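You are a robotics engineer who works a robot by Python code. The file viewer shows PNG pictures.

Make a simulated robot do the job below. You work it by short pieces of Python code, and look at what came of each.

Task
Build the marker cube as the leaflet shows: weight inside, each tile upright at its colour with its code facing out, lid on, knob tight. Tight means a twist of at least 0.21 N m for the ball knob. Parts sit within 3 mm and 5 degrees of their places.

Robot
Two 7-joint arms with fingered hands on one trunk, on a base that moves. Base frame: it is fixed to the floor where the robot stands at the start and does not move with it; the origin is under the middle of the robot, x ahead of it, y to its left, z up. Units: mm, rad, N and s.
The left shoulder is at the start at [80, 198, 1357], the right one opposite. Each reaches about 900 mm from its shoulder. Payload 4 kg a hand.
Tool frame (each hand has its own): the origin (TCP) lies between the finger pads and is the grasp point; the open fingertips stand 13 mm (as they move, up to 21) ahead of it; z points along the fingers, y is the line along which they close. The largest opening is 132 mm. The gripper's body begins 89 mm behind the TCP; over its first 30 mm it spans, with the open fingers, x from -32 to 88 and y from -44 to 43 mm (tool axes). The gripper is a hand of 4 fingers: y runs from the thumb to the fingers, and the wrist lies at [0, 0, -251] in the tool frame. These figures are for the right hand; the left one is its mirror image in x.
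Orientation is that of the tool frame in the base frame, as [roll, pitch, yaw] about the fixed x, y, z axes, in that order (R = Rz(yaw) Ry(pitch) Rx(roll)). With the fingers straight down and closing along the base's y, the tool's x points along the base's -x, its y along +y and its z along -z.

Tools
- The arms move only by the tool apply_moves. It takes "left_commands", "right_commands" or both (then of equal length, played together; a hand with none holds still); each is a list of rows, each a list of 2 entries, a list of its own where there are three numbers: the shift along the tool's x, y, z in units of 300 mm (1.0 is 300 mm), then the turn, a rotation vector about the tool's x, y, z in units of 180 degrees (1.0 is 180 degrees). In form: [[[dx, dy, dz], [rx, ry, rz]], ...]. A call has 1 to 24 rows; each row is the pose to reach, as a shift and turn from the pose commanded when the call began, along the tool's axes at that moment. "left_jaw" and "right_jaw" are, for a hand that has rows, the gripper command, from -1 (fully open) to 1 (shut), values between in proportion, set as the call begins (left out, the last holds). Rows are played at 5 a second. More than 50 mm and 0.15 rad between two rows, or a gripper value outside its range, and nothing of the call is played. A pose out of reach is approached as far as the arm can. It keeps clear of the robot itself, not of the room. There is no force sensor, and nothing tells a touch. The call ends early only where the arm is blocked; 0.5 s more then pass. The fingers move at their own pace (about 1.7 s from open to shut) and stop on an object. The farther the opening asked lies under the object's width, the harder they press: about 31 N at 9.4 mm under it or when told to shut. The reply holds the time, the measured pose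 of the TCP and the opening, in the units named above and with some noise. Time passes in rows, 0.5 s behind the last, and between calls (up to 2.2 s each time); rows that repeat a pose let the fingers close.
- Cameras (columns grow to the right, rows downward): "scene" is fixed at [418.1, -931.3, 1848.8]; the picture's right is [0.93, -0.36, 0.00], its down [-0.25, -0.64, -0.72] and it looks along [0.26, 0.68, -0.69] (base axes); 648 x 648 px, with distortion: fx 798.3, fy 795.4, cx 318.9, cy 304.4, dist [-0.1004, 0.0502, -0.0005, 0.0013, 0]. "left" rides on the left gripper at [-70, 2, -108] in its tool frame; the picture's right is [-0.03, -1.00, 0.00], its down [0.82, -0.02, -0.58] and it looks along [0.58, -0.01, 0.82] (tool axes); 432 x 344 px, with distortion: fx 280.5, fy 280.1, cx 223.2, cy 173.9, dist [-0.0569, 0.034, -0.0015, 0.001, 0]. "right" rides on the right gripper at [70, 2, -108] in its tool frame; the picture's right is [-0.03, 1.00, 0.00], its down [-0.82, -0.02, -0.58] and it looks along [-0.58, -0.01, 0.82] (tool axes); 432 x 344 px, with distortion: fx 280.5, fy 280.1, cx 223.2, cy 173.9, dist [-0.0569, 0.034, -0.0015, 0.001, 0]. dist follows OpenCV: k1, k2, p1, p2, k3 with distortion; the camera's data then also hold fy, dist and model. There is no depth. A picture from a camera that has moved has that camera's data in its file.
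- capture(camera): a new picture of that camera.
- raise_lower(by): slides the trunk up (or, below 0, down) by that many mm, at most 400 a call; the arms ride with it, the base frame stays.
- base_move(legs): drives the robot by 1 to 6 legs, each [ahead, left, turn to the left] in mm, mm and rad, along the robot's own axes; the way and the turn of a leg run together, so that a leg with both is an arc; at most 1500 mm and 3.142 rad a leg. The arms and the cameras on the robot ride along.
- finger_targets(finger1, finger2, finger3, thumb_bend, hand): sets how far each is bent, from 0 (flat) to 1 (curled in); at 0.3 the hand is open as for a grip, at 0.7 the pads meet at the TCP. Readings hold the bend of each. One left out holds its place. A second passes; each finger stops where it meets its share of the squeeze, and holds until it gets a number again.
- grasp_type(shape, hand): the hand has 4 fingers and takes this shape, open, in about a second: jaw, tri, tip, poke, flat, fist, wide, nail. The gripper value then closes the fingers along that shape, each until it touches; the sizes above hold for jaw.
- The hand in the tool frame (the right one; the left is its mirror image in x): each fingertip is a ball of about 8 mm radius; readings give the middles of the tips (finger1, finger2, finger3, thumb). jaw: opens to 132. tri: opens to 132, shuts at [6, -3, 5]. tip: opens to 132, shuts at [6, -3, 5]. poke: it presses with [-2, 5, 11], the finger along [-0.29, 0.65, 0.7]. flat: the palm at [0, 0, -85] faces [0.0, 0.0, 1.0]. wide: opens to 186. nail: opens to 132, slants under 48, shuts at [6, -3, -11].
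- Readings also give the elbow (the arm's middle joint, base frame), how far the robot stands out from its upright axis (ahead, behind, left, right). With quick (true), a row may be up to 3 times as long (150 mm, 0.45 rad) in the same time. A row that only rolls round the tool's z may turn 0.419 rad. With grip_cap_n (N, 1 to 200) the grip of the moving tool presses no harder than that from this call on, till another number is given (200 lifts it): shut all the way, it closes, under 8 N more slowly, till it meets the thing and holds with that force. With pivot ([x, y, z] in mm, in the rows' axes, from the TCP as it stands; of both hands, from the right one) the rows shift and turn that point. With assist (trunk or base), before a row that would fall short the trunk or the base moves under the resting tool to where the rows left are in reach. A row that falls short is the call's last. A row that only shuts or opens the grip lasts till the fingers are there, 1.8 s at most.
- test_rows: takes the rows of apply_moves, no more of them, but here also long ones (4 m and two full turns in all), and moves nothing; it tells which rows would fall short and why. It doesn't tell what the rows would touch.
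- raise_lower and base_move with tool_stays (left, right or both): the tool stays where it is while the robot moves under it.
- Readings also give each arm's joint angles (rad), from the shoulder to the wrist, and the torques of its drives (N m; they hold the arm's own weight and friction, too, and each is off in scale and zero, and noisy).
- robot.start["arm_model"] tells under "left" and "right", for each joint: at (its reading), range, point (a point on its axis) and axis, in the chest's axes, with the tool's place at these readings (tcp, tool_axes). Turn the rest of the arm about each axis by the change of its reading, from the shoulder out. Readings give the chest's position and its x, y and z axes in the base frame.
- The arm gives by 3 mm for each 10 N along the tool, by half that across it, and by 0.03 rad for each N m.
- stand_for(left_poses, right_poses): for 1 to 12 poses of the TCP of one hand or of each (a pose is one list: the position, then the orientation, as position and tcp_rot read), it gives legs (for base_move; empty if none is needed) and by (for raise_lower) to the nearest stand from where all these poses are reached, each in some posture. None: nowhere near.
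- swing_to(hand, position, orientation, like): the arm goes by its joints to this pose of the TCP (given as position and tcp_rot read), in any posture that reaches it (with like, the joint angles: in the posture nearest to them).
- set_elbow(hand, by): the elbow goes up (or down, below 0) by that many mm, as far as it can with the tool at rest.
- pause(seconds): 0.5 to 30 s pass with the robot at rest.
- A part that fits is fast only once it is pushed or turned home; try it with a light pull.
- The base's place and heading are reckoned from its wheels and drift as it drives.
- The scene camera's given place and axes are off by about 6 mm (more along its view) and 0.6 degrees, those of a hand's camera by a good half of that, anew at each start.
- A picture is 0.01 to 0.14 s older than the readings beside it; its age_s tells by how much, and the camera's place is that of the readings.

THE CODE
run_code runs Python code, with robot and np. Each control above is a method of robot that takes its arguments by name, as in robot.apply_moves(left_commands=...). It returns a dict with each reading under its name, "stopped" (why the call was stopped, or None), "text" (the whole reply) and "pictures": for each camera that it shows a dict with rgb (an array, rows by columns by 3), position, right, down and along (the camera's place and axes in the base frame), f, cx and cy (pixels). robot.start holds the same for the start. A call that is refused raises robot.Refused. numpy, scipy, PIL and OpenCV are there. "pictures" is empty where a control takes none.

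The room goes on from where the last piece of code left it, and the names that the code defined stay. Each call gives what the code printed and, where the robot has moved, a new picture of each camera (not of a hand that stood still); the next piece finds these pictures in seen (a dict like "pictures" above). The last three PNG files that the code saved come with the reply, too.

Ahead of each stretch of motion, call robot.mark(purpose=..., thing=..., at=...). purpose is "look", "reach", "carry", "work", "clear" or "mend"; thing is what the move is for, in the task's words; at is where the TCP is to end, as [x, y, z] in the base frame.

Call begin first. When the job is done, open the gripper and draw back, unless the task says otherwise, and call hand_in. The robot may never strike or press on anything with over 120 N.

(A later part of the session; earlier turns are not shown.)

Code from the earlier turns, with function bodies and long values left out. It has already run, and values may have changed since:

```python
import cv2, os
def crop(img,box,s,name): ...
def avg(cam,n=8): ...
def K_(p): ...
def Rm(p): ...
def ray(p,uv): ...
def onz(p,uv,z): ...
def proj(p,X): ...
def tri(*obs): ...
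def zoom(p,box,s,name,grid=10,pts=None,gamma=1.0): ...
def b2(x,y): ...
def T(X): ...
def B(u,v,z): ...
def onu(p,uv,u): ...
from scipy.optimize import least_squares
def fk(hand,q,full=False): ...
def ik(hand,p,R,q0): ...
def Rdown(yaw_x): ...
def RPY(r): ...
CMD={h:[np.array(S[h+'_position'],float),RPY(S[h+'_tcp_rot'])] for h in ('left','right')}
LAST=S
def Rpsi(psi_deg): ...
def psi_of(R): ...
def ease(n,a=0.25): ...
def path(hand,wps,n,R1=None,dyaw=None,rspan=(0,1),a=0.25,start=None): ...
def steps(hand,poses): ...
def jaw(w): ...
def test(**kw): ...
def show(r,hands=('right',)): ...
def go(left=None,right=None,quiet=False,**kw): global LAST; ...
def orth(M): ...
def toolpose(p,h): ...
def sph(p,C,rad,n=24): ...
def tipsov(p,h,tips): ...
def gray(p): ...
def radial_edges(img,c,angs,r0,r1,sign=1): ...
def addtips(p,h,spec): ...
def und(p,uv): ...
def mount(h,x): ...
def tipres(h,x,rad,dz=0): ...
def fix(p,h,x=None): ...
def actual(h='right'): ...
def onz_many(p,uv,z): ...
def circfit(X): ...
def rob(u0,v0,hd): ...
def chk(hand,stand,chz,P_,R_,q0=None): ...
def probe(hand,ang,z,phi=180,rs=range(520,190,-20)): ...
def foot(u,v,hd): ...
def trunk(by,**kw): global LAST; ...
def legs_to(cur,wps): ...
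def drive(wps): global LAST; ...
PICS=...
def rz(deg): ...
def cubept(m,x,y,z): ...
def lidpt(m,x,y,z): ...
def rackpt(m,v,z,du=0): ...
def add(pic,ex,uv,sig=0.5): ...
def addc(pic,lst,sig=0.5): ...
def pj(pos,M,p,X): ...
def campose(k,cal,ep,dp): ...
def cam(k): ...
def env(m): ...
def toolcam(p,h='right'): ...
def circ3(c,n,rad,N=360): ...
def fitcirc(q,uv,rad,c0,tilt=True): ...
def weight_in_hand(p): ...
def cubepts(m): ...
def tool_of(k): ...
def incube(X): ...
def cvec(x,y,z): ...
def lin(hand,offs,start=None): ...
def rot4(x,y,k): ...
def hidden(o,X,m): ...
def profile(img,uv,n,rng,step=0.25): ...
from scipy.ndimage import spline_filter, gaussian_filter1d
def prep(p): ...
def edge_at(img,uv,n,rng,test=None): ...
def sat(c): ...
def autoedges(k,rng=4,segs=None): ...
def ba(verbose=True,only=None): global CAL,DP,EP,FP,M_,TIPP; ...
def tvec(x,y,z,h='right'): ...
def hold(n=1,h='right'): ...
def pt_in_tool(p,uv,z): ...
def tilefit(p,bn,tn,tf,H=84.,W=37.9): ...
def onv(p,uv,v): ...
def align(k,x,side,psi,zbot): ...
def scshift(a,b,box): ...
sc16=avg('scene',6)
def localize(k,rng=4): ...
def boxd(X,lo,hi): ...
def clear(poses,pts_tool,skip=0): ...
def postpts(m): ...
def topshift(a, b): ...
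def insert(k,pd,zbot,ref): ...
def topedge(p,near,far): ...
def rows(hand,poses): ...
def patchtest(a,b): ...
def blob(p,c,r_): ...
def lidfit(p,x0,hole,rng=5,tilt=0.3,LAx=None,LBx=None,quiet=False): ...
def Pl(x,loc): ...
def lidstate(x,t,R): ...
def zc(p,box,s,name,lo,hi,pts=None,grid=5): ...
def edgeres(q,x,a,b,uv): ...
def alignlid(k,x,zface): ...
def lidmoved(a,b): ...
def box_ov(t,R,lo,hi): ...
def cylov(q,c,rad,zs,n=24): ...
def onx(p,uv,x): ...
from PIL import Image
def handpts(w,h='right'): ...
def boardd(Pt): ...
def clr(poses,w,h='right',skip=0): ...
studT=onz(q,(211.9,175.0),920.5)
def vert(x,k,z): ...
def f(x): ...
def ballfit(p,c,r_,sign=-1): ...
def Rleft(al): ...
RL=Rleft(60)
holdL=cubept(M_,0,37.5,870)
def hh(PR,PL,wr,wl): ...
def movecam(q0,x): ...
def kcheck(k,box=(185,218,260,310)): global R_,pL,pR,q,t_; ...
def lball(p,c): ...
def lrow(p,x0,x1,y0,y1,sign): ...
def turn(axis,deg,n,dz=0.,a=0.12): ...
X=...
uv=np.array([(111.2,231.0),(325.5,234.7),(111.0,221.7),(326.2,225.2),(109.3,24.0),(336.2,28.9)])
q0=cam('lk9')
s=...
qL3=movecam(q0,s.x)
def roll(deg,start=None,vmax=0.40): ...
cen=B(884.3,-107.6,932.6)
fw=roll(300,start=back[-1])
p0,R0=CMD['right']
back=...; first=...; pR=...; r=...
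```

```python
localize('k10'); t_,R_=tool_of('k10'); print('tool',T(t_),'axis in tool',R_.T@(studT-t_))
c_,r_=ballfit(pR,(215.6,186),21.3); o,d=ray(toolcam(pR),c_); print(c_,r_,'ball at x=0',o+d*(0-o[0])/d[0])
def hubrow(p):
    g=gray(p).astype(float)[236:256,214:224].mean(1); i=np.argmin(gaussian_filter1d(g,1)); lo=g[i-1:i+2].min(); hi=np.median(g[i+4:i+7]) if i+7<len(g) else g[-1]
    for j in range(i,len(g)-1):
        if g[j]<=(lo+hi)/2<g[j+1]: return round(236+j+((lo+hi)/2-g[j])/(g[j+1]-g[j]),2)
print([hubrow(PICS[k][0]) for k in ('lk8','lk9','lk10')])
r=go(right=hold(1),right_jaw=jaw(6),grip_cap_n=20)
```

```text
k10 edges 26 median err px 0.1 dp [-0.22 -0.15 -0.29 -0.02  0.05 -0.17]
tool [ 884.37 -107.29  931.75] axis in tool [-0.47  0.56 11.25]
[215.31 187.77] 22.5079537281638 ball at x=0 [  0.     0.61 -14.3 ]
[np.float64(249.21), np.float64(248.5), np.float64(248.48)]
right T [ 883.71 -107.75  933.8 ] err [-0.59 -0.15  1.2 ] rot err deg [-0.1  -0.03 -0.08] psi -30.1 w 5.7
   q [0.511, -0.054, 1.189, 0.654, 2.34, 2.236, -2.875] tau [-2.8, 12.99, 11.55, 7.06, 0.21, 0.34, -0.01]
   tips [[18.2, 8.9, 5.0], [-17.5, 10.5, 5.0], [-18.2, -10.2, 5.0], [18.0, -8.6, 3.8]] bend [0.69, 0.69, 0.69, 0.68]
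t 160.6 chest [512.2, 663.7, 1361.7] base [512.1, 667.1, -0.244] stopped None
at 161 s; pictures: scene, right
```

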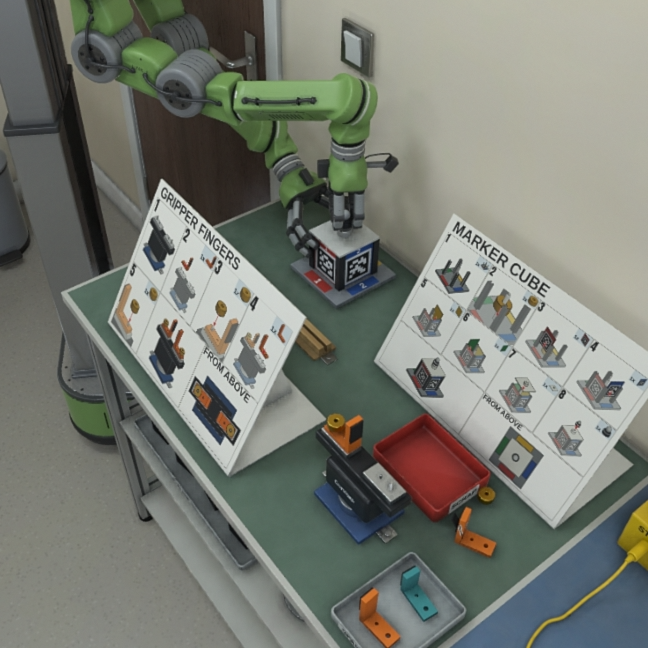

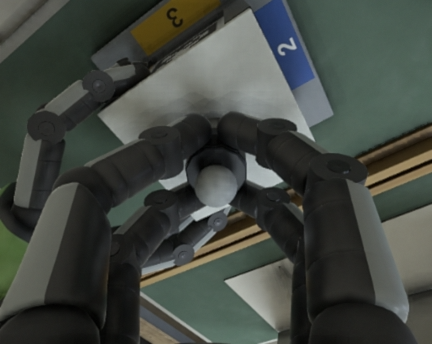

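```python
def stroke(deg,dz=0.):
    p0,R0=CMD['right']; p1=p0+[0,0,dz]
    if dz: 
        first=[(p1,rz(-7)@R0)]; n=int(np.ceil((deg-7-9)/22.5)); angs=np.r_[np.linspace(7,deg-9,n+1)[1:],deg]
        return first+[(p1,rz(-a)@R0) for a in angs]
    n=int(np.ceil((deg-9-9)/22.5)); return [(p0,rz(-a)@R0) for a in np.r_[np.linspace(9,deg-9,n+1),deg]]
def state(k):
    pL=avg('left',10); pR=avg('right',6); PICS[k]=(pR,'right',2); PICS['l'+k]=(pL,'left',2); r=LAST
    print(k,'hub row',hubrow(pL),'lid row',lrow(pL,160,175,229,240,1),'right j7',r['right_joint torques'][6],'left tau',r['left_joint torques'])
    zoom(pL,(175,218,265,310),8,'a.png',gamma=0.6); zoom(pR,(140,100,300,240),5,'b.png',gamma=0.6)
r=go(right=stroke(165,-1.2)); state('k11')
if abs(r['right_joint torques'][6])<0.15 and not r['stopped']:
    r=go(right=stroke(165)); state('k12')
```

```text
right T [ 883.51 -108.11  932.6 ] err [-0.79 -0.51  1.2 ] rot err deg [-0.03 -0.   -0.09] psi -195.1 w 5.6
   q [0.513, 0.103, 0.742, 1.093, 2.145, 2.513, -0.19] tau [-1.92, 13.84, 10.42, 6.41, -0.1, 0.03, 0.0]
   tips [[18.2, 8.9, 5.0], [-17.5, 10.5, 5.0], [-18.5, -11.7, 5.3], [19.6, -9.7, 4.8]] bend [0.69, 0.69, 0.69, 0.68]
t 162.9 chest [512.2, 664.2, 1361.7] base [512.1, 667.1, -0.244] stopped None
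k11 hub row 247.51 lid row 232.94 right j7 0.0 left tau [1.18, 15.05, 10.96, 5.6, -0.15, 0.86, -0.03]
right T [ 883.91 -108.53  931.1 ] err [-0.39 -0.93 -0.3 ] rot err deg [ 0.04  0.19 -0.  ] psi -0.0 w 7.2
   q [0.511, 0.34, 0.222, 1.475, 1.922, 2.772, 2.47] tau [-1.47, 14.98, 9.3, 7.34, -0.15, -0.08, 0.03]
   tips [[18.5, 8.5, 3.9], [-17.7, 9.8, 3.5], [-17.9, -9.7, 4.5], [18.8, -10.4, 4.6]] bend [0.7, 0.69, 0.69, 0.68]
t 165.2 chest [512.6, 663.9, 1361.7] base [512.1, 667.1, -0.244] stopped None
k12 hub row 246.93 lid row 232.96 right j7 0.03 left tau [1.61, 14.66, 11.17, 5.82, -0.18, 0.72, -0.02]
at 165 s; pictures: scene, right, a.png, b.png
```

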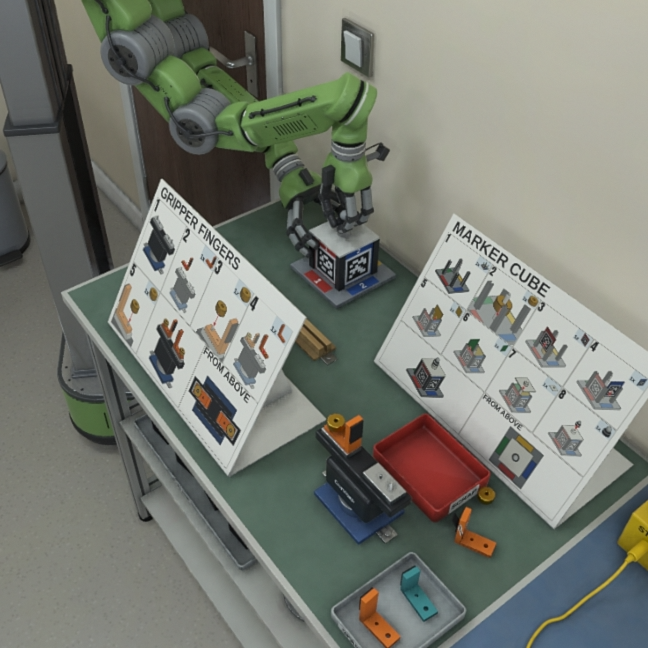

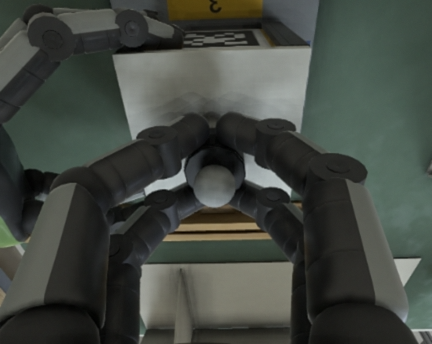

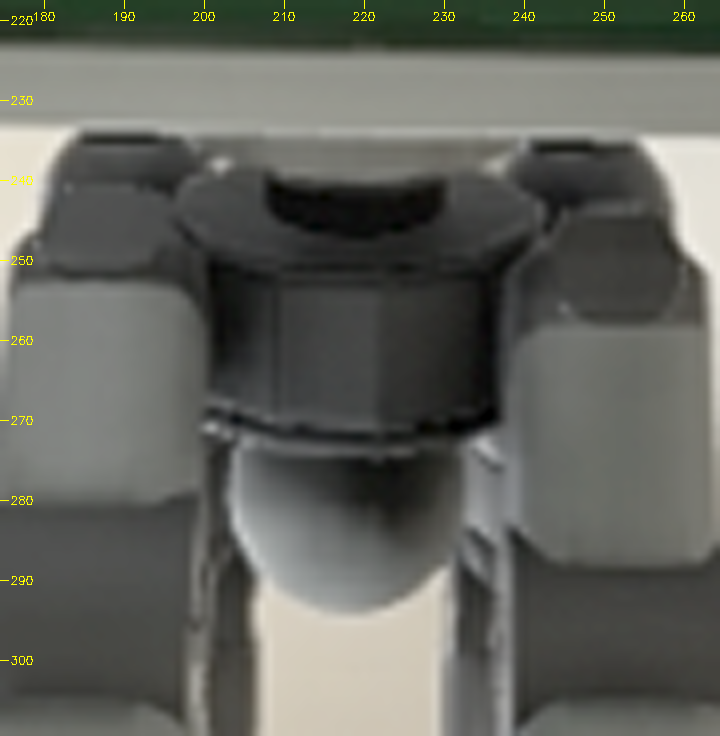

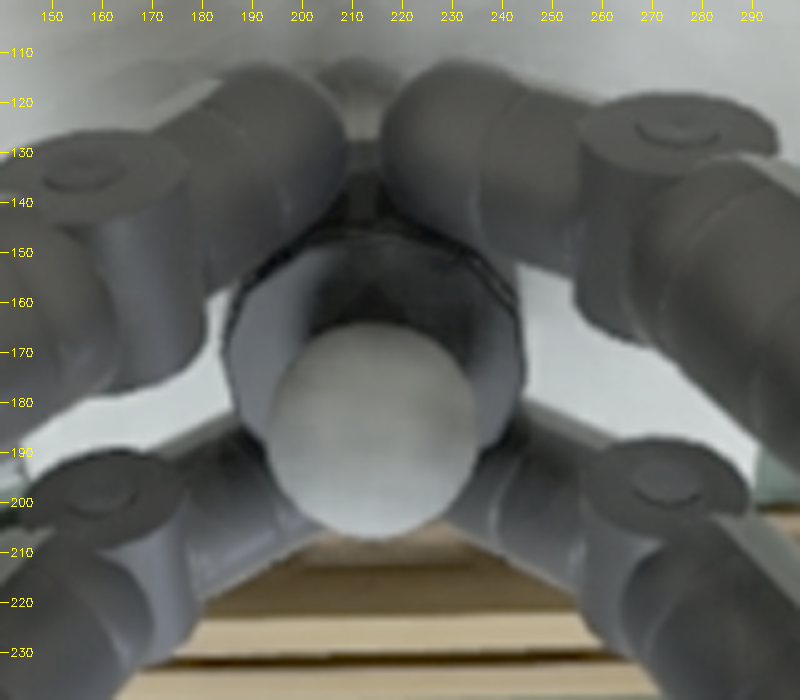

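```python
def windback(deg):
    p0,R0=CMD['right']; n=int(np.ceil((deg-18)/23.)); return [(p0,rz(a)@R0) for a in np.r_[np.linspace(9,deg-9,n+1),deg]]
def regrip(deg=330,w=6):
    r=go(right=hold(1),right_jaw=jaw(24),quiet=True)
    assert min(abs(t[1]) for t in r['right_fingertips'])>17 and not r['stopped'], r['right_fingertips']
    r=go(right=windback(deg),quiet=True); assert not r['stopped']
    r=go(right=hold(1),right_jaw=jaw(w)); assert not r['stopped']
    return r
robot.mark(purpose='work',thing='knob',at=(CMD['right'][0]+[0,0,-2]).tolist())
regrip(); r=go(right=stroke(330,-0.9)); state('k13')
if abs(r['right_joint torques'][6])<0.12 and not r['stopped']:
    regrip(); r=go(right=stroke(330,-0.9)); state('k14')
```

```text
right T [ 882.09 -107.61  931.1 ] err [-2.21 -0.01 -0.3 ] rot err deg [ 0.31 -0.08 -0.02] psi -30.0 w 7.1
   q [0.515, -0.056, 1.18, 0.658, 2.351, 2.227, -2.871] tau [-2.16, 12.96, 11.21, 6.9, -0.03, 0.3, 0.01]
   tips [[17.1, 9.2, 4.6], [-17.5, 9.0, 3.3], [-17.8, -7.7, 4.7], [19.6, -9.3, 3.9]] bend [0.7, 0.7, 0.7, 0.68]
t 172.0 chest [513.0, 664.5, 1362.6] base [512.1, 667.1, -0.244] stopped None
right T [ 882.39 -108.01  931.  ] err [-1.91 -0.41  0.5 ] rot err deg [ 0.02  0.06 -0.17] psi -0.2 w 6.0
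   q [0.513, 0.337, 0.222, 1.471, 1.953, 2.742, 2.499] tau [-1.9, 13.87, 8.43, 6.59, 0.05, 0.14, 0.04]
   tips [[17.0, 10.7, 4.0], [-17.7, 10.9, 4.6], [-18.4, -10.2, 4.5], [17.7, -11.1, 5.1]] bend [0.69, 0.68, 0.69, 0.68]
t 175.7 chest [512.9, 664.8, 1362.6] base [512.1, 667.1, -0.244] stopped None
k13 hub row 245.43 lid row 232.95 right j7 0.04 left tau [1.07, 14.48, 10.94, 5.76, -0.16, 0.65, -0.01]
right T [ 882.23 -108.58  929.8 ] err [-2.07 -0.98 -0.7 ] rot err deg [0.02 0.23 0.03] psi -30.0 w 9.6
   q [0.515, -0.051, 1.169, 0.661, 2.344, 2.227, -2.873] tau [-2.63, 13.04, 11.4, 7.43, -0.04, 0.2, 0.09]
   tips [[18.1, 8.3, 4.4], [-17.0, 8.4, 2.4], [-17.9, -8.8, 3.0], [18.6, -10.3, 3.4]] bend [0.7, 0.71, 0.71, 0.67]
t 181.9 chest [513.2, 664.4, 1363.1] base [512.1, 667.1, -0.244] stopped None
right T [ 884.33 -108.86  928.5 ] err [ 0.03 -1.26 -1.1 ] rot err deg [-0.01  0.17 -0.12] psi -0.1 w 6.9
   q [0.513, 0.332, 0.223, 1.47, 1.963, 2.728, 2.51] tau [-2.88, 13.48, 8.09, 5.62, 0.26, 0.45, 0.01]
   tips [[17.8, 8.9, 3.6], [-17.8, 10.7, 4.6], [-18.7, -10.3, 3.9], [19.1, -10.3, 5.3]] bend [0.69, 0.69, 0.69, 0.68]
t 185.6 chest [512.8, 664.5, 1363.1] base [512.1, 667.1, -0.244] stopped None
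k14 hub row 243.55 lid row 232.98 right j7 0.01 left tau [0.88, 14.72, 10.82, 5.88, 0.01, 0.67, -0.07]
at 186 s; pictures: scene, a.png, b.png
```

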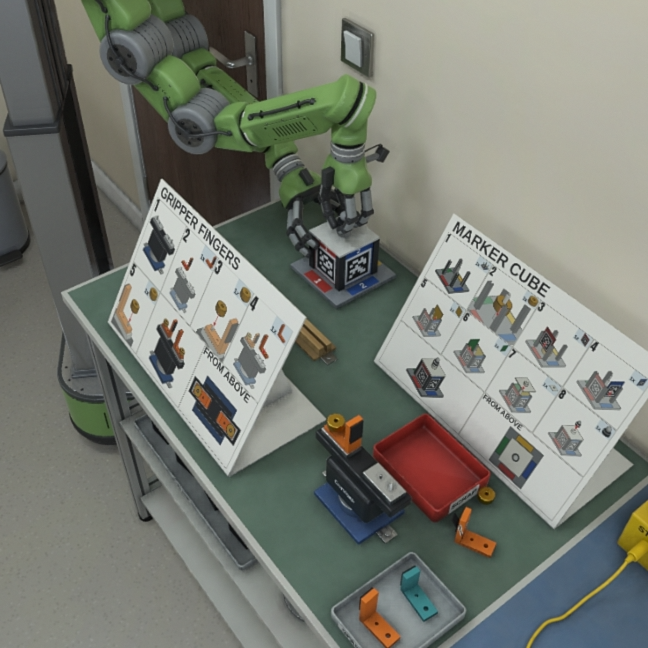

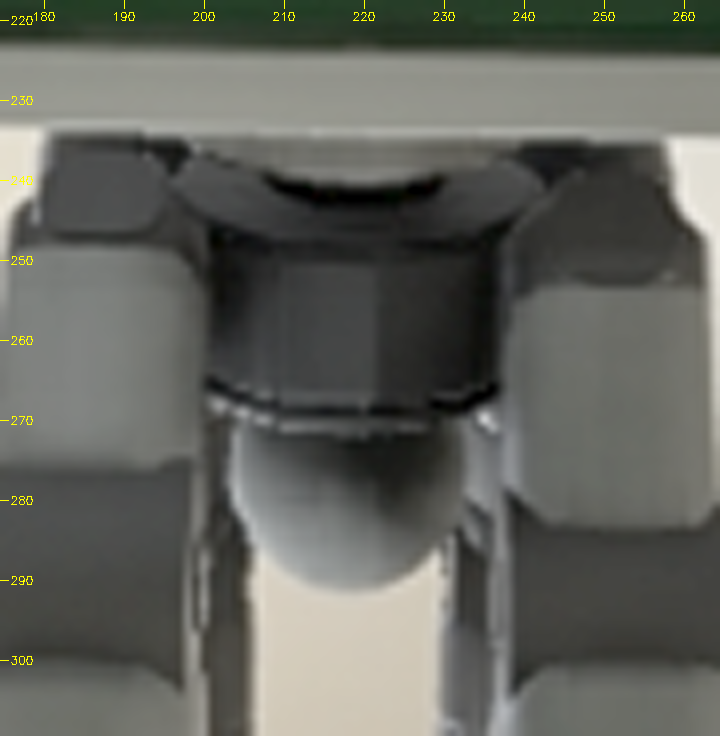

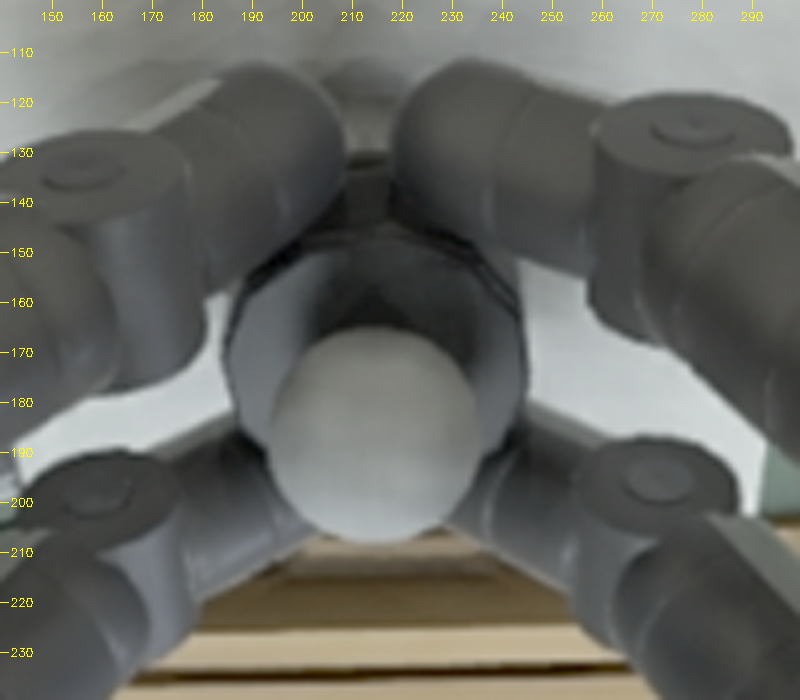

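```python
regrip(w=9); r=go(right=stroke(330,-0.9)); state('k15')
def balltop(p): return lrow(p,215,220,284,300,1)
print([(k,balltop(PICS['l'+k][0])) for k in ('k12','k13','k14','k15')])
```

```text
right T [ 883.44 -107.99  929.1 ] err [-0.86 -0.39 -0.5 ] rot err deg [ 0.1   0.03 -0.14] psi -30.1 w 8.4
   q [0.515, -0.051, 1.169, 0.661, 2.347, 2.227, -2.871] tau [-2.58, 12.55, 10.8, 6.84, 0.13, 0.38, -0.01]
   tips [[18.3, 8.7, 3.6], [-18.3, 8.0, 3.3], [-18.9, -8.0, 2.1], [19.0, -9.3, 3.8]] bend [0.71, 0.7, 0.7, 0.68]
t 192.0 chest [513.0, 665.0, 1362.7] base [512.1, 667.1, -0.244] stopped None
right T [ 884.45 -108.07  928.3 ] err [ 0.15 -0.47 -0.4 ] rot err deg [ 0.03  0.01 -0.34] psi -0.3 w 7.7
   q [0.513, 0.33, 0.23, 1.463, 1.976, 2.719, 2.524] tau [-1.03, 13.21, 8.18, 5.76, -0.53, -0.09, 0.02]
   tips [[18.2, 9.4, 3.9], [-18.3, 11.7, 5.0], [-18.6, -12.5, 4.9], [18.8, -11.1, 5.5]] bend [0.7, 0.67, 0.67, 0.67]
t 195.7 chest [513.4, 665.3, 1362.7] base [512.1, 667.1, -0.244] stopped None
k15 hub row 249.07 lid row 233.06 right j7 0.02 left tau [1.55, 15.42, 10.69, 5.6, -0.19, 0.83, -0.03]
[('k12', np.float64(293.99)), ('k13', np.float64(292.62)), ('k14', np.float64(291.14)), ('k15', np.float64(289.94))]
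at 196 s; pictures: scene, a.png, b.png
```

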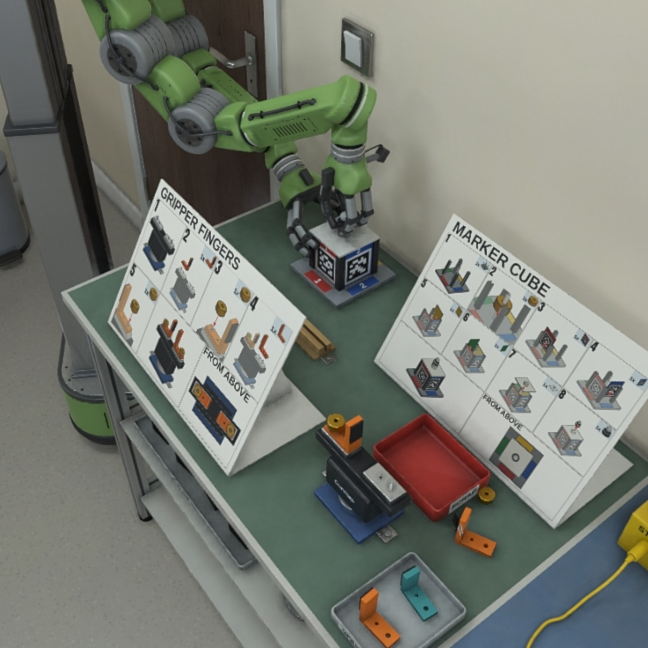

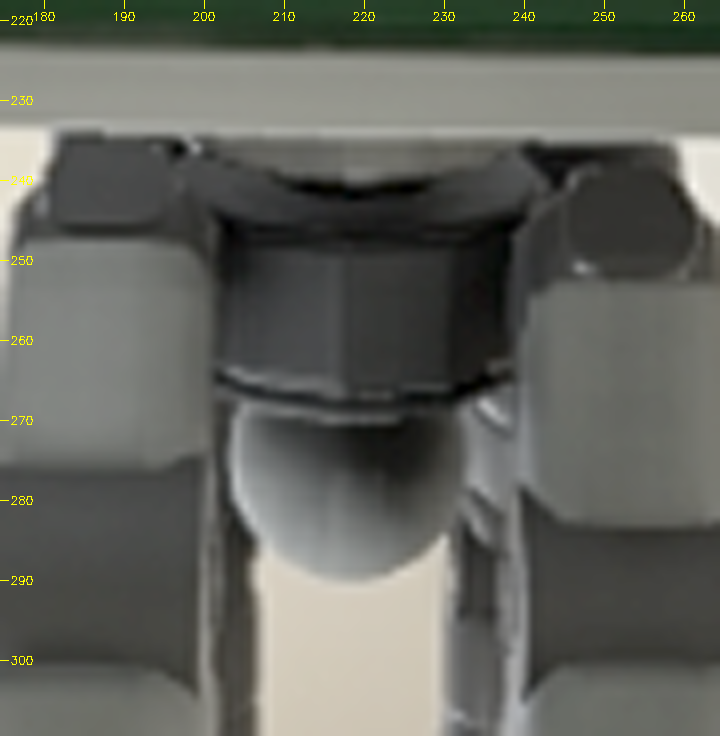

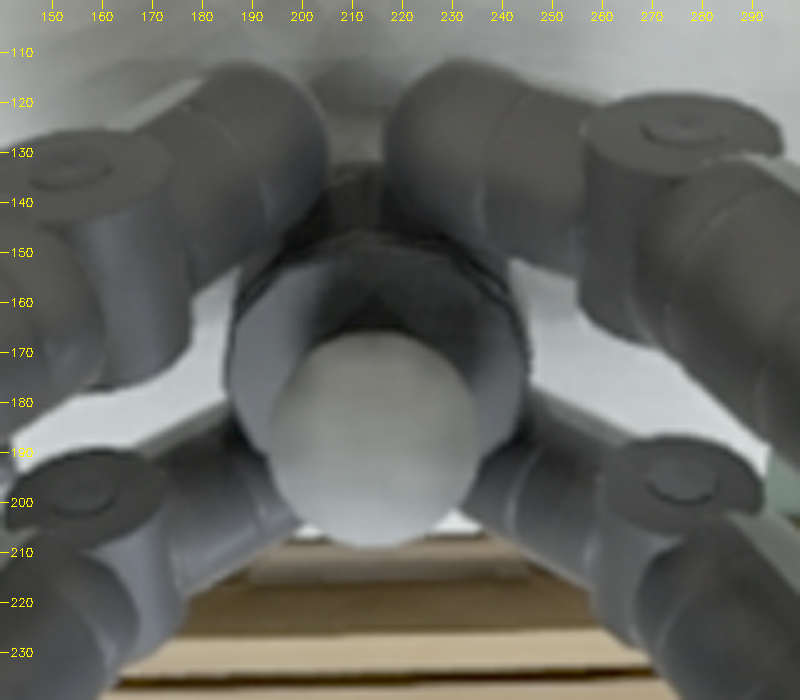

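```python
regrip(w=8); state('k16')
done=0
for i,(deg,dz) in enumerate(((120,-0.5),(90,0),(60,0))):
    r=go(right=stroke(deg,dz)); done+=deg; state('k17_%d'%i); print('turned',done)
    if abs(r['right_joint torques'][6]-0.02)>0.09 or r['stopped']: break
ks=['k16']+['k17_%d'%j for j in range(i+1)]
im=np.hstack([np.array(PICS[k][0]['rgb'])[110:220,170:260] for k in ks]); im=(255*(im/255.)**0.5).astype('uint8'); Image.fromarray(cv2.resize(im,None,fx=4,fy=4,interpolation=cv2.INTER_CUBIC)).save('b.png')
im=np.hstack([np.array(PICS['l'+k][0]['rgb'])[225:300,185:255] for k in ks]); im=(255*(im/255.)**0.5).astype('uint8'); Image.fromarray(cv2.resize(im,None,fx=5,fy=5,interpolation=cv2.INTER_CUBIC)).save('a.png')
```

```text
right T [ 882.08 -108.02  928.4 ] err [-2.22 -0.42 -0.3 ] rot err deg [-0.05  0.19 -0.31] psi -30.3 w 8.7
   q [0.513, -0.051, 1.166, 0.66, 2.347, 2.22, -2.862] tau [-2.73, 12.95, 11.34, 7.08, 0.17, 0.47, -0.01]
   tips [[18.4, 8.7, 4.2], [-18.5, 5.8, 3.3], [-17.8, -7.8, 3.7], [18.8, -9.0, 2.6]] bend [0.7, 0.71, 0.71, 0.68]
t 201.7 chest [512.8, 664.0, 1364.0] base [512.1, 667.1, -0.244] stopped None
k16 hub row 242.18 lid row 232.93 right j7 -0.01 left tau [1.36, 14.63, 10.42, 5.53, -0.12, 0.68, -0.08]
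right T [ 882.02 -107.49  926.8 ] err [-2.28  0.11 -1.4 ] rot err deg [ 0.02 -0.15  0.74] psi -149.3 w 3.7
   q [0.515, 0.045, 0.857, 0.979, 2.229, 2.405, -0.911] tau [-1.32, 16.01, 12.76, 8.18, -0.37, -0.04, 0.42]
   tips [[17.9, -0.6, 1.9], [-17.6, 9.9, 5.6], [-17.8, 0.1, 0.3], [18.9, -11.1, 5.0]] bend [0.74, 0.69, 0.74, 0.68]
t 203.7 chest [512.9, 664.2, 1364.0] base [512.1, 667.1, -0.244] stopped None
k17_0 hub row 249.31 lid row 232.86 right j7 0.42 left tau [1.75, 14.81, 10.34, 5.53, -0.18, 0.66, -0.08]
turned 120
at 204 s; pictures: scene, right, b.png, a.png
```

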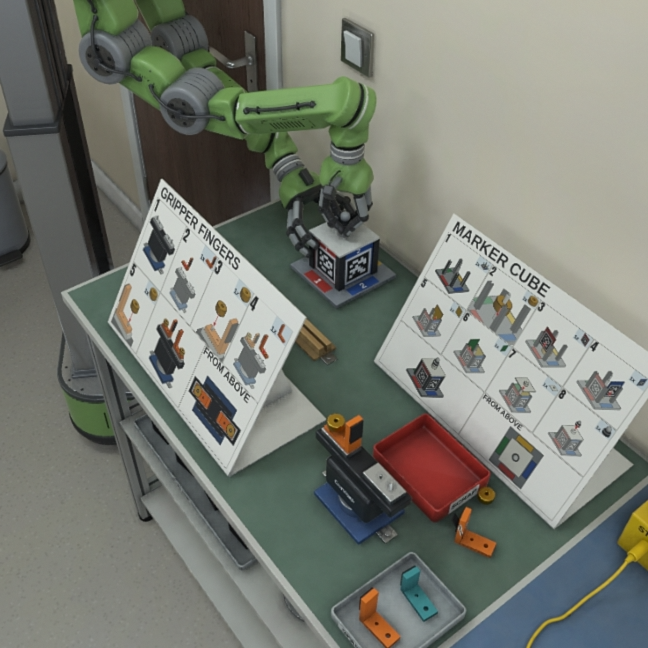

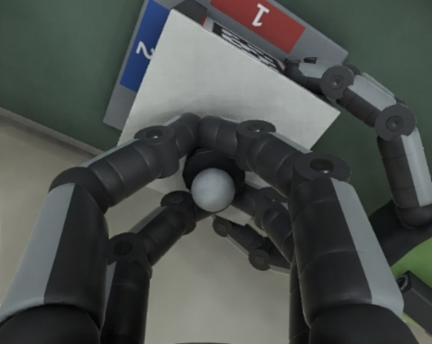

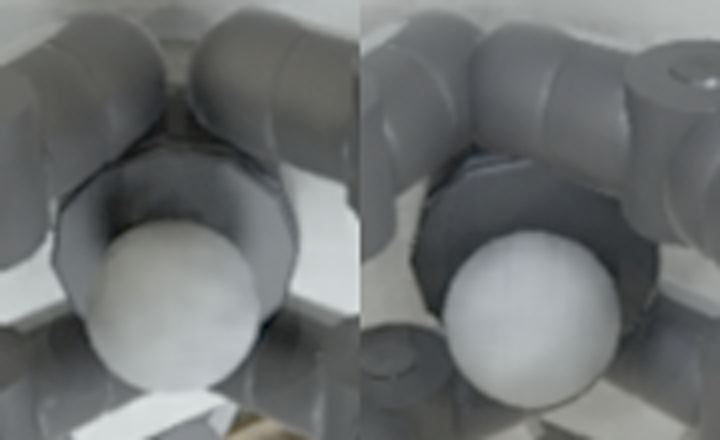

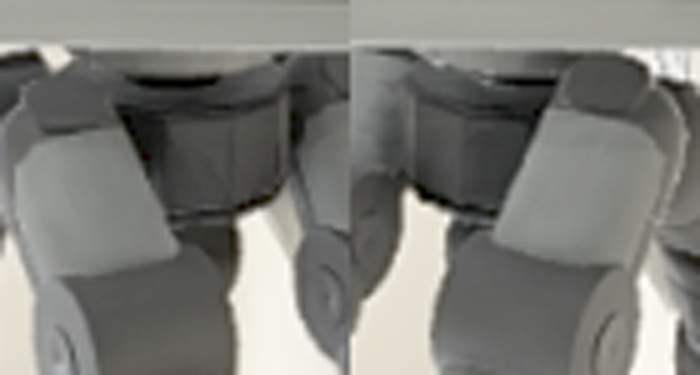

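```python
r=robot.pause(seconds=0.5); LAST=r; show(r,('right','left'))
pR=avg('right',10); pL=avg('left',10); PICS['k18']=(pR,'right',2); PICS['lk18']=(pL,'left',2)
localize('k18'); q=cam('k18'); t_,R_=tool_of('k18'); print('tool',T(t_),psi_of(R_))
def sq(h,z,n=9): 
    s=np.linspace(-h,h,n); return np.array([cubept(M_,*xy,z) for t in s for xy in ((t,h),(t,-h),(h,t),(-h,t))])
zoom(pR,(90,0,365,245),4,'b.png',pts=proj(q,np.vstack([sq(48.2,898.3),sq(74.6,810.4,3)])),gamma=0.7)
zoom(pL,(95,5,350,320),3,'a.png',gamma=0.6)
print(scshift(sc16,avg('scene',8),(322,293,352,312)))
```

```text
right T [ 882.02 -107.49  926.8 ] err [-2.28  0.11 -1.4 ] rot err deg [ 0.11 -0.05  0.92] psi -149.1 w 3.6
   q [0.515, 0.045, 0.857, 0.979, 2.229, 2.403, -0.911] tau [-1.14, 16.17, 12.8, 8.66, -0.39, -0.17, 0.43]
   tips [[17.9, -0.6, 1.9], [-17.6, 9.9, 5.6], [-17.8, 0.1, 0.3], [18.9, -11.1, 5.0]] bend [0.74, 0.69, 0.74, 0.68]
left T [881.27 -70.61 868.7 ] err [-2.24 -0.61 -1.3 ] rot err deg [ 0.13  0.02 -0.16] psi -90.2 w 87.5
   q [-0.967, 0.494, 0.035, 0.853, 0.333, -0.4, -1.735] tau [1.71, 15.04, 10.41, 5.35, -0.13, 0.73, -0.1]
   tips [[-17.7, 52.2, 5.4], [18.0, 48.2, 5.8], [18.1, -50.0, 6.0], [-17.9, -54.8, 5.8]] bend [0.43, 0.46, 0.44, 0.45]
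t 204.2 chest [512.9, 664.3, 1364.0] base [512.1, 667.1, -0.244] stopped None
k18 edges 30 median err px 0.05 dp [-0.19 -0.41  0.69 -0.08  0.01  0.1 ]
tool [ 883.4  -107.06  925.02] -149.14294082836588
(array([-0.25, -0.09], dtype=float32), 0.983)
at 204 s; pictures: scene, b.png, a.png
```

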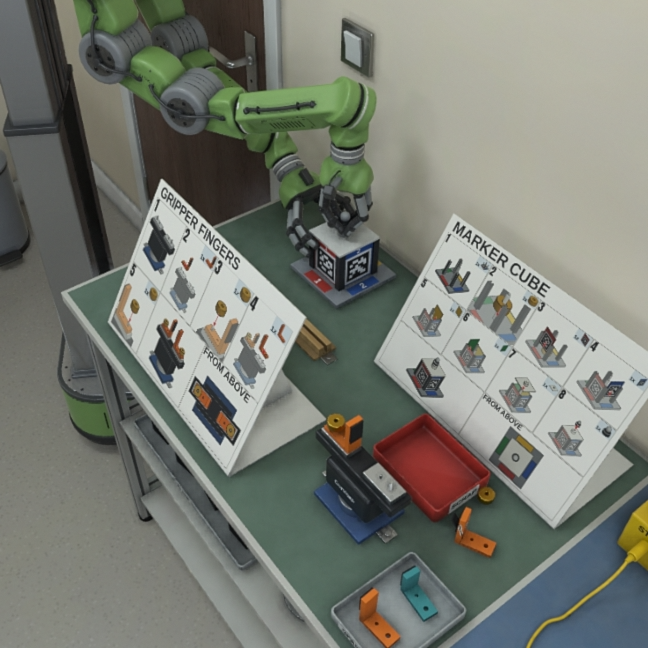

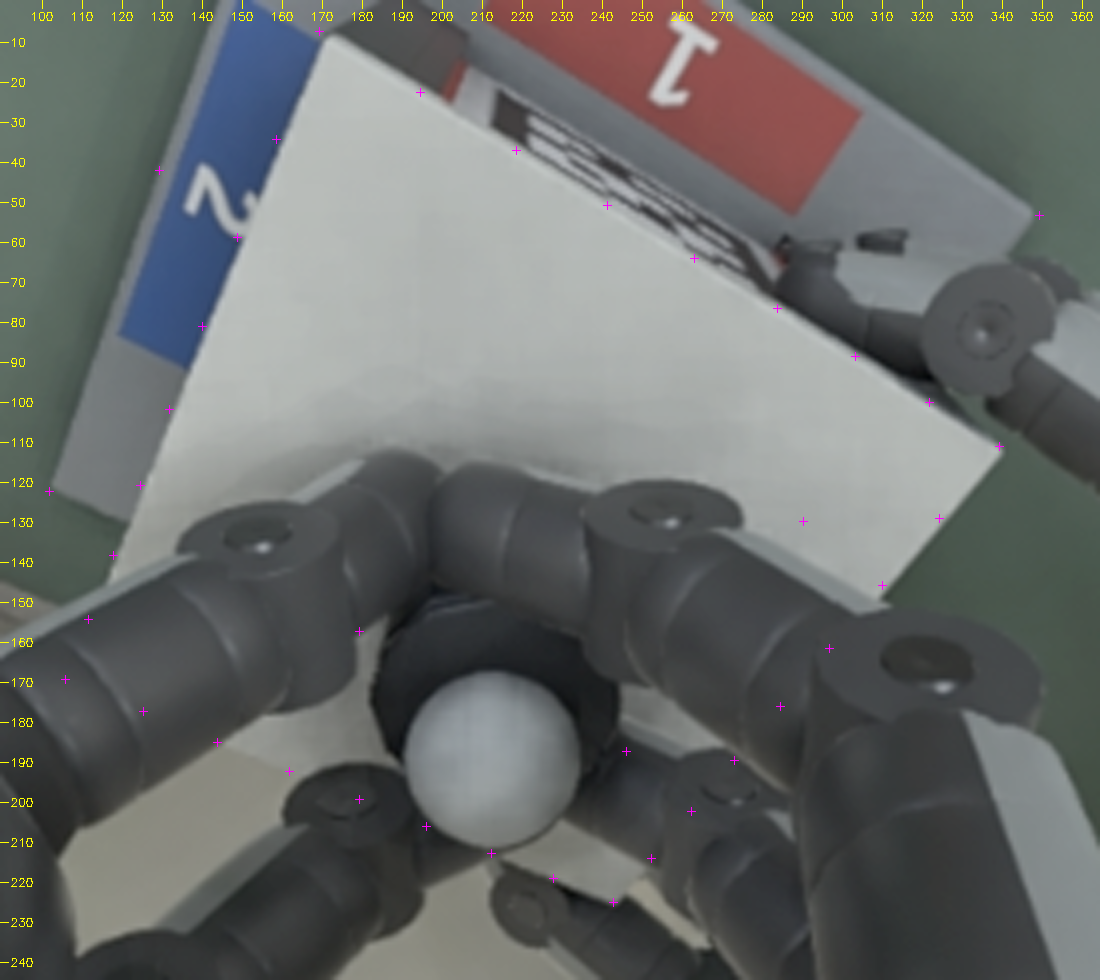

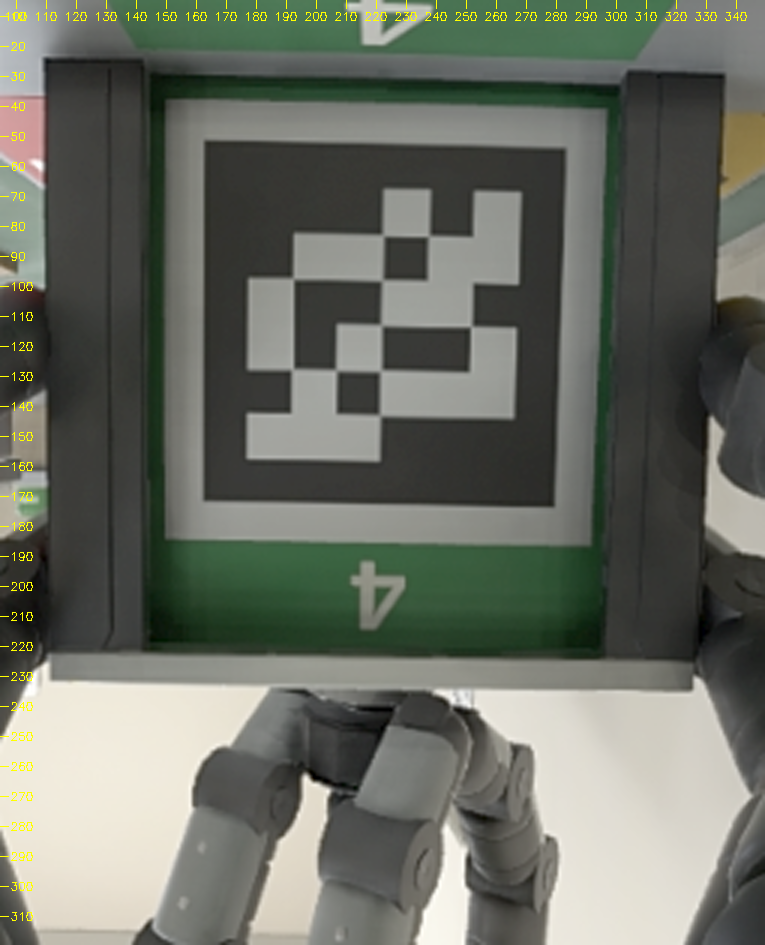

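```python
robot.mark(purpose='clear',thing='knob',at=CMD['right'][0].tolist())
r=go(right=hold(1),right_jaw=jaw(50))
pR=avg('right',10); pL=avg('left',10); PICS['k19']=(pR,'right',2); PICS['lk19']=(pL,'left',2)
zoom(pL,(175,218,265,310),10,'a.png',gamma=0.6); zoom(pR,(140,100,300,240),6,'b.png',gamma=0.6)
print('ball top',lrow(pL,215,220,284,300,1),'lid row',lrow(pL,160,175,229,240,1))
```

```text
right T [ 883.76 -108.7   928.2 ] err [-0.54 -1.1   0.  ] rot err deg [ 0.06 -0.1   0.06] psi -149.9 w 49.9
   q [0.517, 0.049, 0.859, 0.981, 2.227, 2.409, -0.902] tau [-1.73, 13.28, 9.88, 6.61, -0.32, -0.08, 0.03]
   tips [[18.1, 34.3, 5.6], [-17.9, 32.7, 5.2], [-18.6, -34.1, 5.0], [19.5, -33.0, 5.5]] bend [0.54, 0.55, 0.54, 0.55]
t 205.9 chest [512.8, 664.5, 1364.0] base [512.1, 667.1, -0.244] stopped None
ball top 297.26 lid row 232.83
at 206 s; pictures: scene, right, a.png, b.png
```

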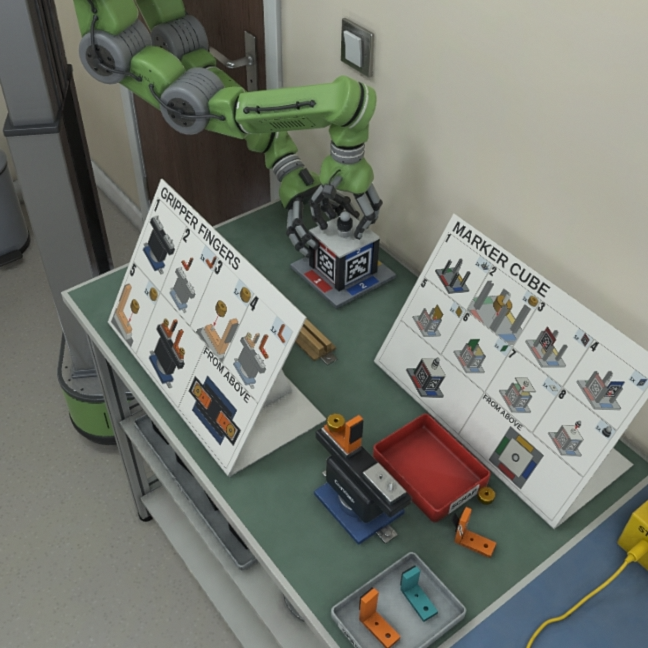

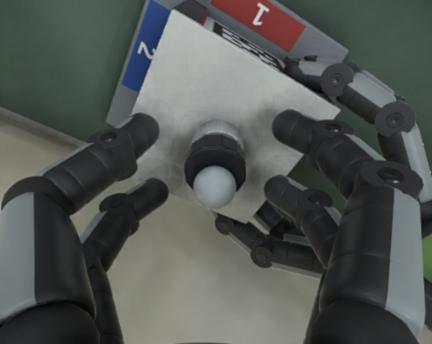

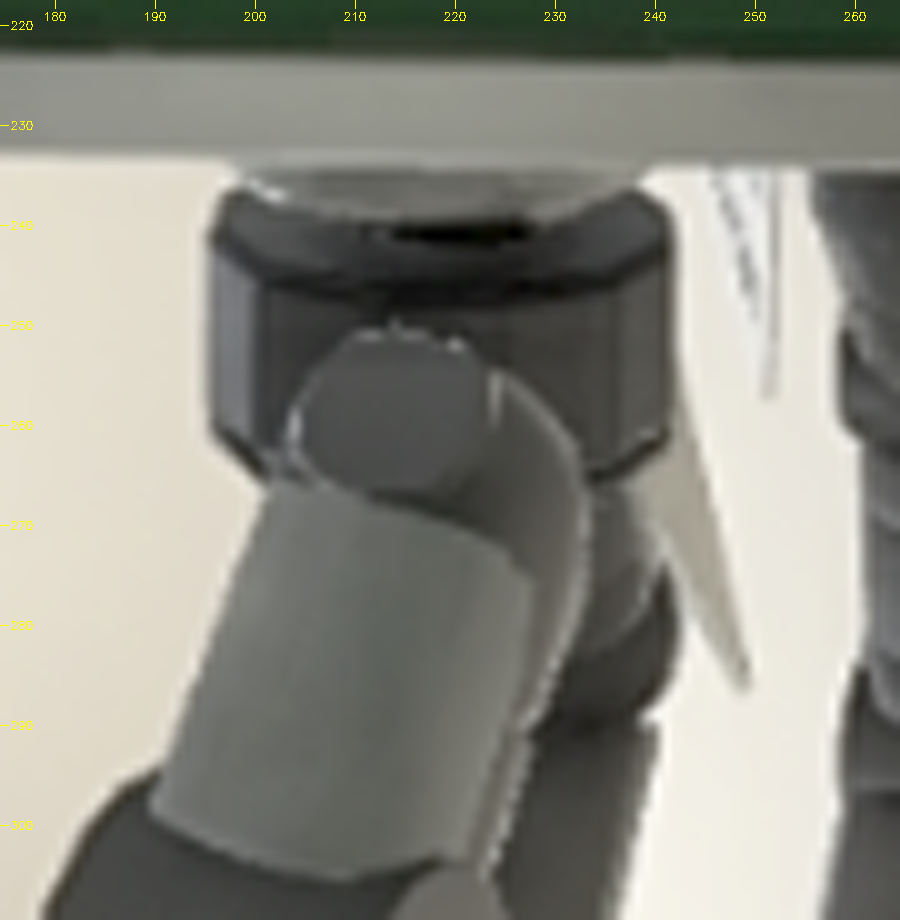

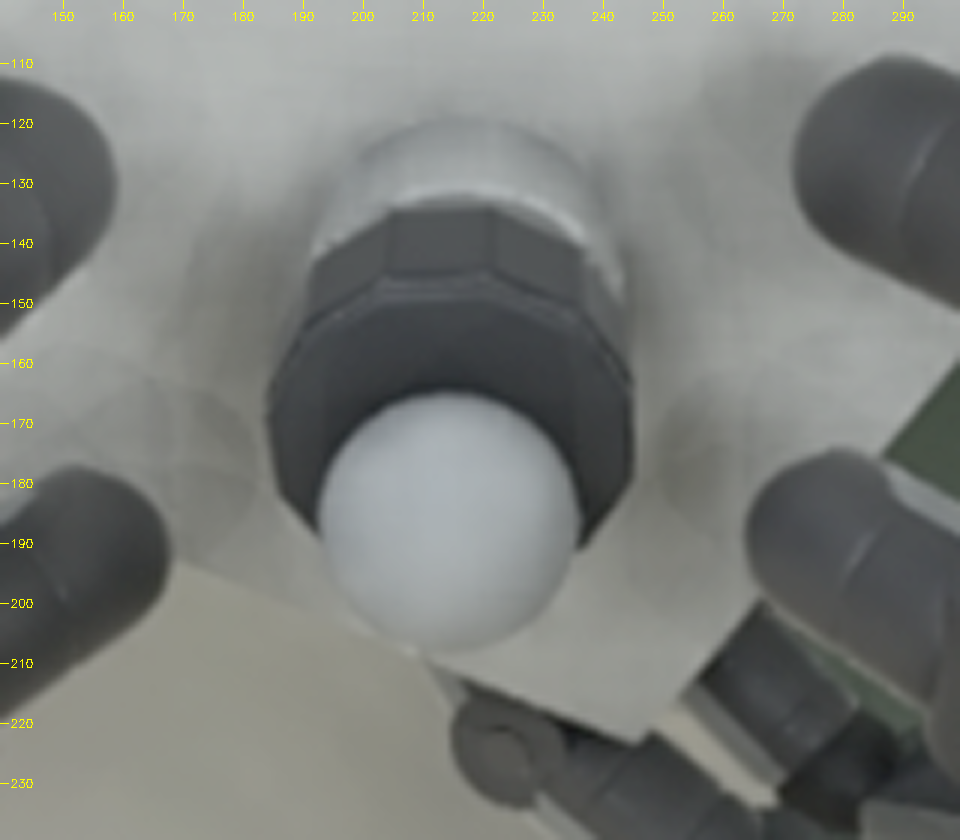

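```python
for k in ('lk18','lk19'):
    g=gray(PICS[k][0]).astype(float); print(k,np.round(g[249:256,194:206].mean(0)).astype(int).tolist())
pl_=path('left',[holdL-RL[:,2]*60,B(872,75,950)],9)
p0=CMD['right'][0]; pr_=path('right',[p0+[0,0,45],B(860,-100,1035)],9)
print(clr(pr_,50,skip=1),clr(pl_,120,'left',skip=3),hh(pr_,pl_,50,120)); test(left=pl_,right=pr_)
robot.mark(purpose='clear',thing='marker cube',at=pl_[-1][0].tolist())
r=go(left=hold(1,'left'),left_jaw=jaw(120))
assert min(abs(t[1]) for t in r['left_fingertips'])>62
r=go(left=pl_,right=pr_); print(T(np.array(r['left_elbow'])))
```

```text
lk18 [21, 24, 32, 38, 23, 22, 24, 24, 25, 26, 27, 28]
lk19 [200, 140, 75, 74, 72, 66, 36, 23, 24, 23, 21, 21]
{'board': 154.8, 'cube': 27.5, 'stud': 20.0, 'wall': 67.8, 'table': 126.3} {'board': 284.3, 'cube': 27.2, 'stud': 80.9, 'wall': 27.6, 'table': 65.5} 34.0
left max step [23.47  0.  ]
right max step [15.92  0.  ]
every row is in reach
left fingertips at the last pose, as now bent (base frame): [[767.0, 299.0, 930.0], [776.0, 282.0, 961.0], [870.0, 309.0, 961.0], [870.0, 327.0, 930.0]]
right fingertips at the last pose, as now bent (base frame): [[817.0, 147.0, 1029.0], [843.0, 172.0, 1030.0], [891.0, 125.0, 1030.0], [865.0, 100.0, 1029.0]]
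left T [881.74 -70.43 868.6 ] err [-1.77 -0.43 -1.4 ] rot err deg [ 0.23 -0.16 -0.15] psi -90.5 w 119.5
   q [-0.965, 0.494, 0.033, 0.853, 0.339, -0.398, -1.744] tau [0.05, 15.64, 10.87, 5.85, 0.16, 0.83, 0.0]
   tips [[-18.4, 67.8, 5.1], [17.4, 68.5, 4.8], [18.3, -68.4, 5.2], [-18.1, -68.0, 6.9]] bend [0.34, 0.34, 0.34, 0.34]
t 207.5 chest [512.7, 664.5, 1363.3] base [512.1, 667.1, -0.244] stopped None
left T [870.57  76.48 948.  ] err [-1.43  1.48 -2.  ] rot err deg [ 0.22 -0.11 -0.14] psi -90.4 w 119.6
   q [-0.963, -0.131, 0.269, 1.672, 0.354, -0.895, -1.471] tau [-0.07, 8.56, 9.05, 5.89, 0.16, 0.9, -0.04]
   tips [[-18.4, 67.8, 5.1], [17.4, 68.5, 4.8], [18.3, -68.4, 5.2], [-18.1, -68.0, 6.9]] bend [0.34, 0.34, 0.34, 0.34]
right T [ 860.39  -98.7  1035.9 ] err [0.39 1.3  0.9 ] rot err deg [ 0.1  -0.14  0.06] psi -149.9 w 49.1
   q [0.553, -0.115, 1.456, 0.654, 2.044, 2.642, -1.122] tau [-1.86, 12.42, 10.43, 6.22, -0.42, -0.03, -0.02]
   tips [[18.1, 32.8, 5.5], [-17.9, 32.7, 5.2], [-17.8, -32.7, 4.4], [19.5, -33.0, 5.5]] bend [0.55, 0.55, 0.55, 0.55]
t 209.8 chest [512.5, 665.7, 1365.0] base [512.1, 667.1, -0.244] stopped None
[ 843.42  601.82 1040.6 ]
at 210 s; pictures: scene, right, left
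```

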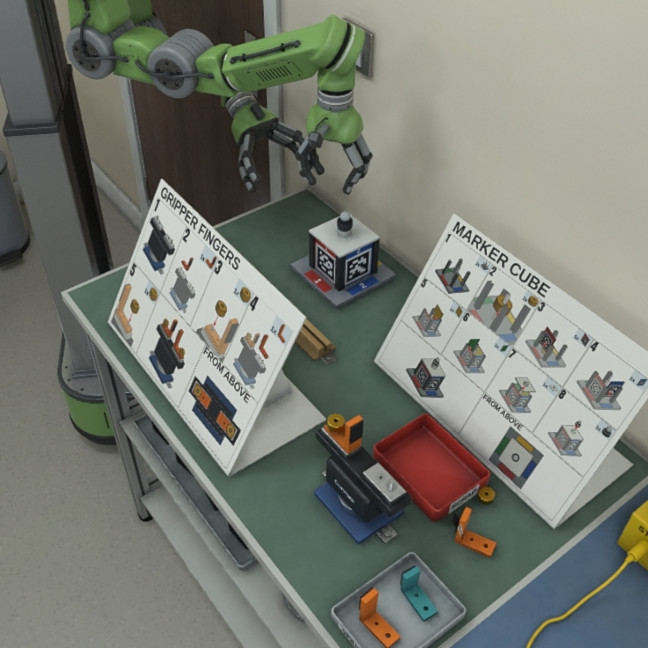

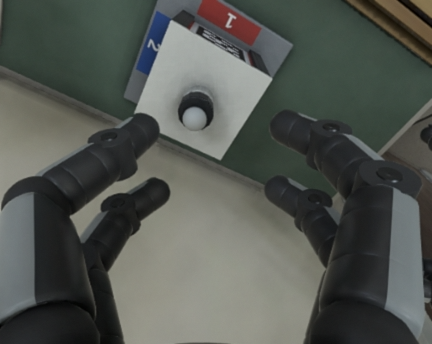

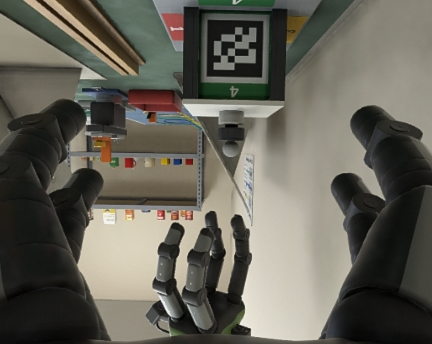

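```python
def big(p,box,s,g=0.45):
    x0,y0,x1,y1=box; im=np.array(p['rgb'])[y0:y1,x0:x1]; im=(255*(im/255.)**g).astype('uint8'); return cv2.resize(im,None,fx=s,fy=s,interpolation=cv2.INTER_CUBIC)
top=np.hstack([big(PICS[k][0],(175,130,255,215),8) for k in ('k18','k19')]); bot=np.hstack([big(PICS[k][0],(180,228,260,275),8) for k in ('lk18','lk19')])
Image.fromarray(np.vstack([top,bot])).save('a.png')
pL=avg('left',10); pS=avg('scene',10); pR=avg('right',10)
Image.fromarray(np.hstack([big(pL,(160,0,310,165),5,0.7)[::-1,::-1],big(pS,(275,175,410,340),5,0.8)])).save('b.png')
d=np.abs(gray(pS).astype(float)/np.median(gray(pS))-gray(PICS['sc'][0]).astype(float)/np.median(gray(PICS['sc'][0])))
Image.fromarray(np.hstack([PICS['sc'][0]['rgb'],np.repeat(np.clip(d*400,0,255).astype('uint8')[...,None],3,2)])).save('c.png')
print(scshift(sc16,pS,(322,293,352,312)))
```

```text
(array([-0.11,  0.02], dtype=float32), 0.996)
at 210 s; pictures: a.png, b.png, c.png
```

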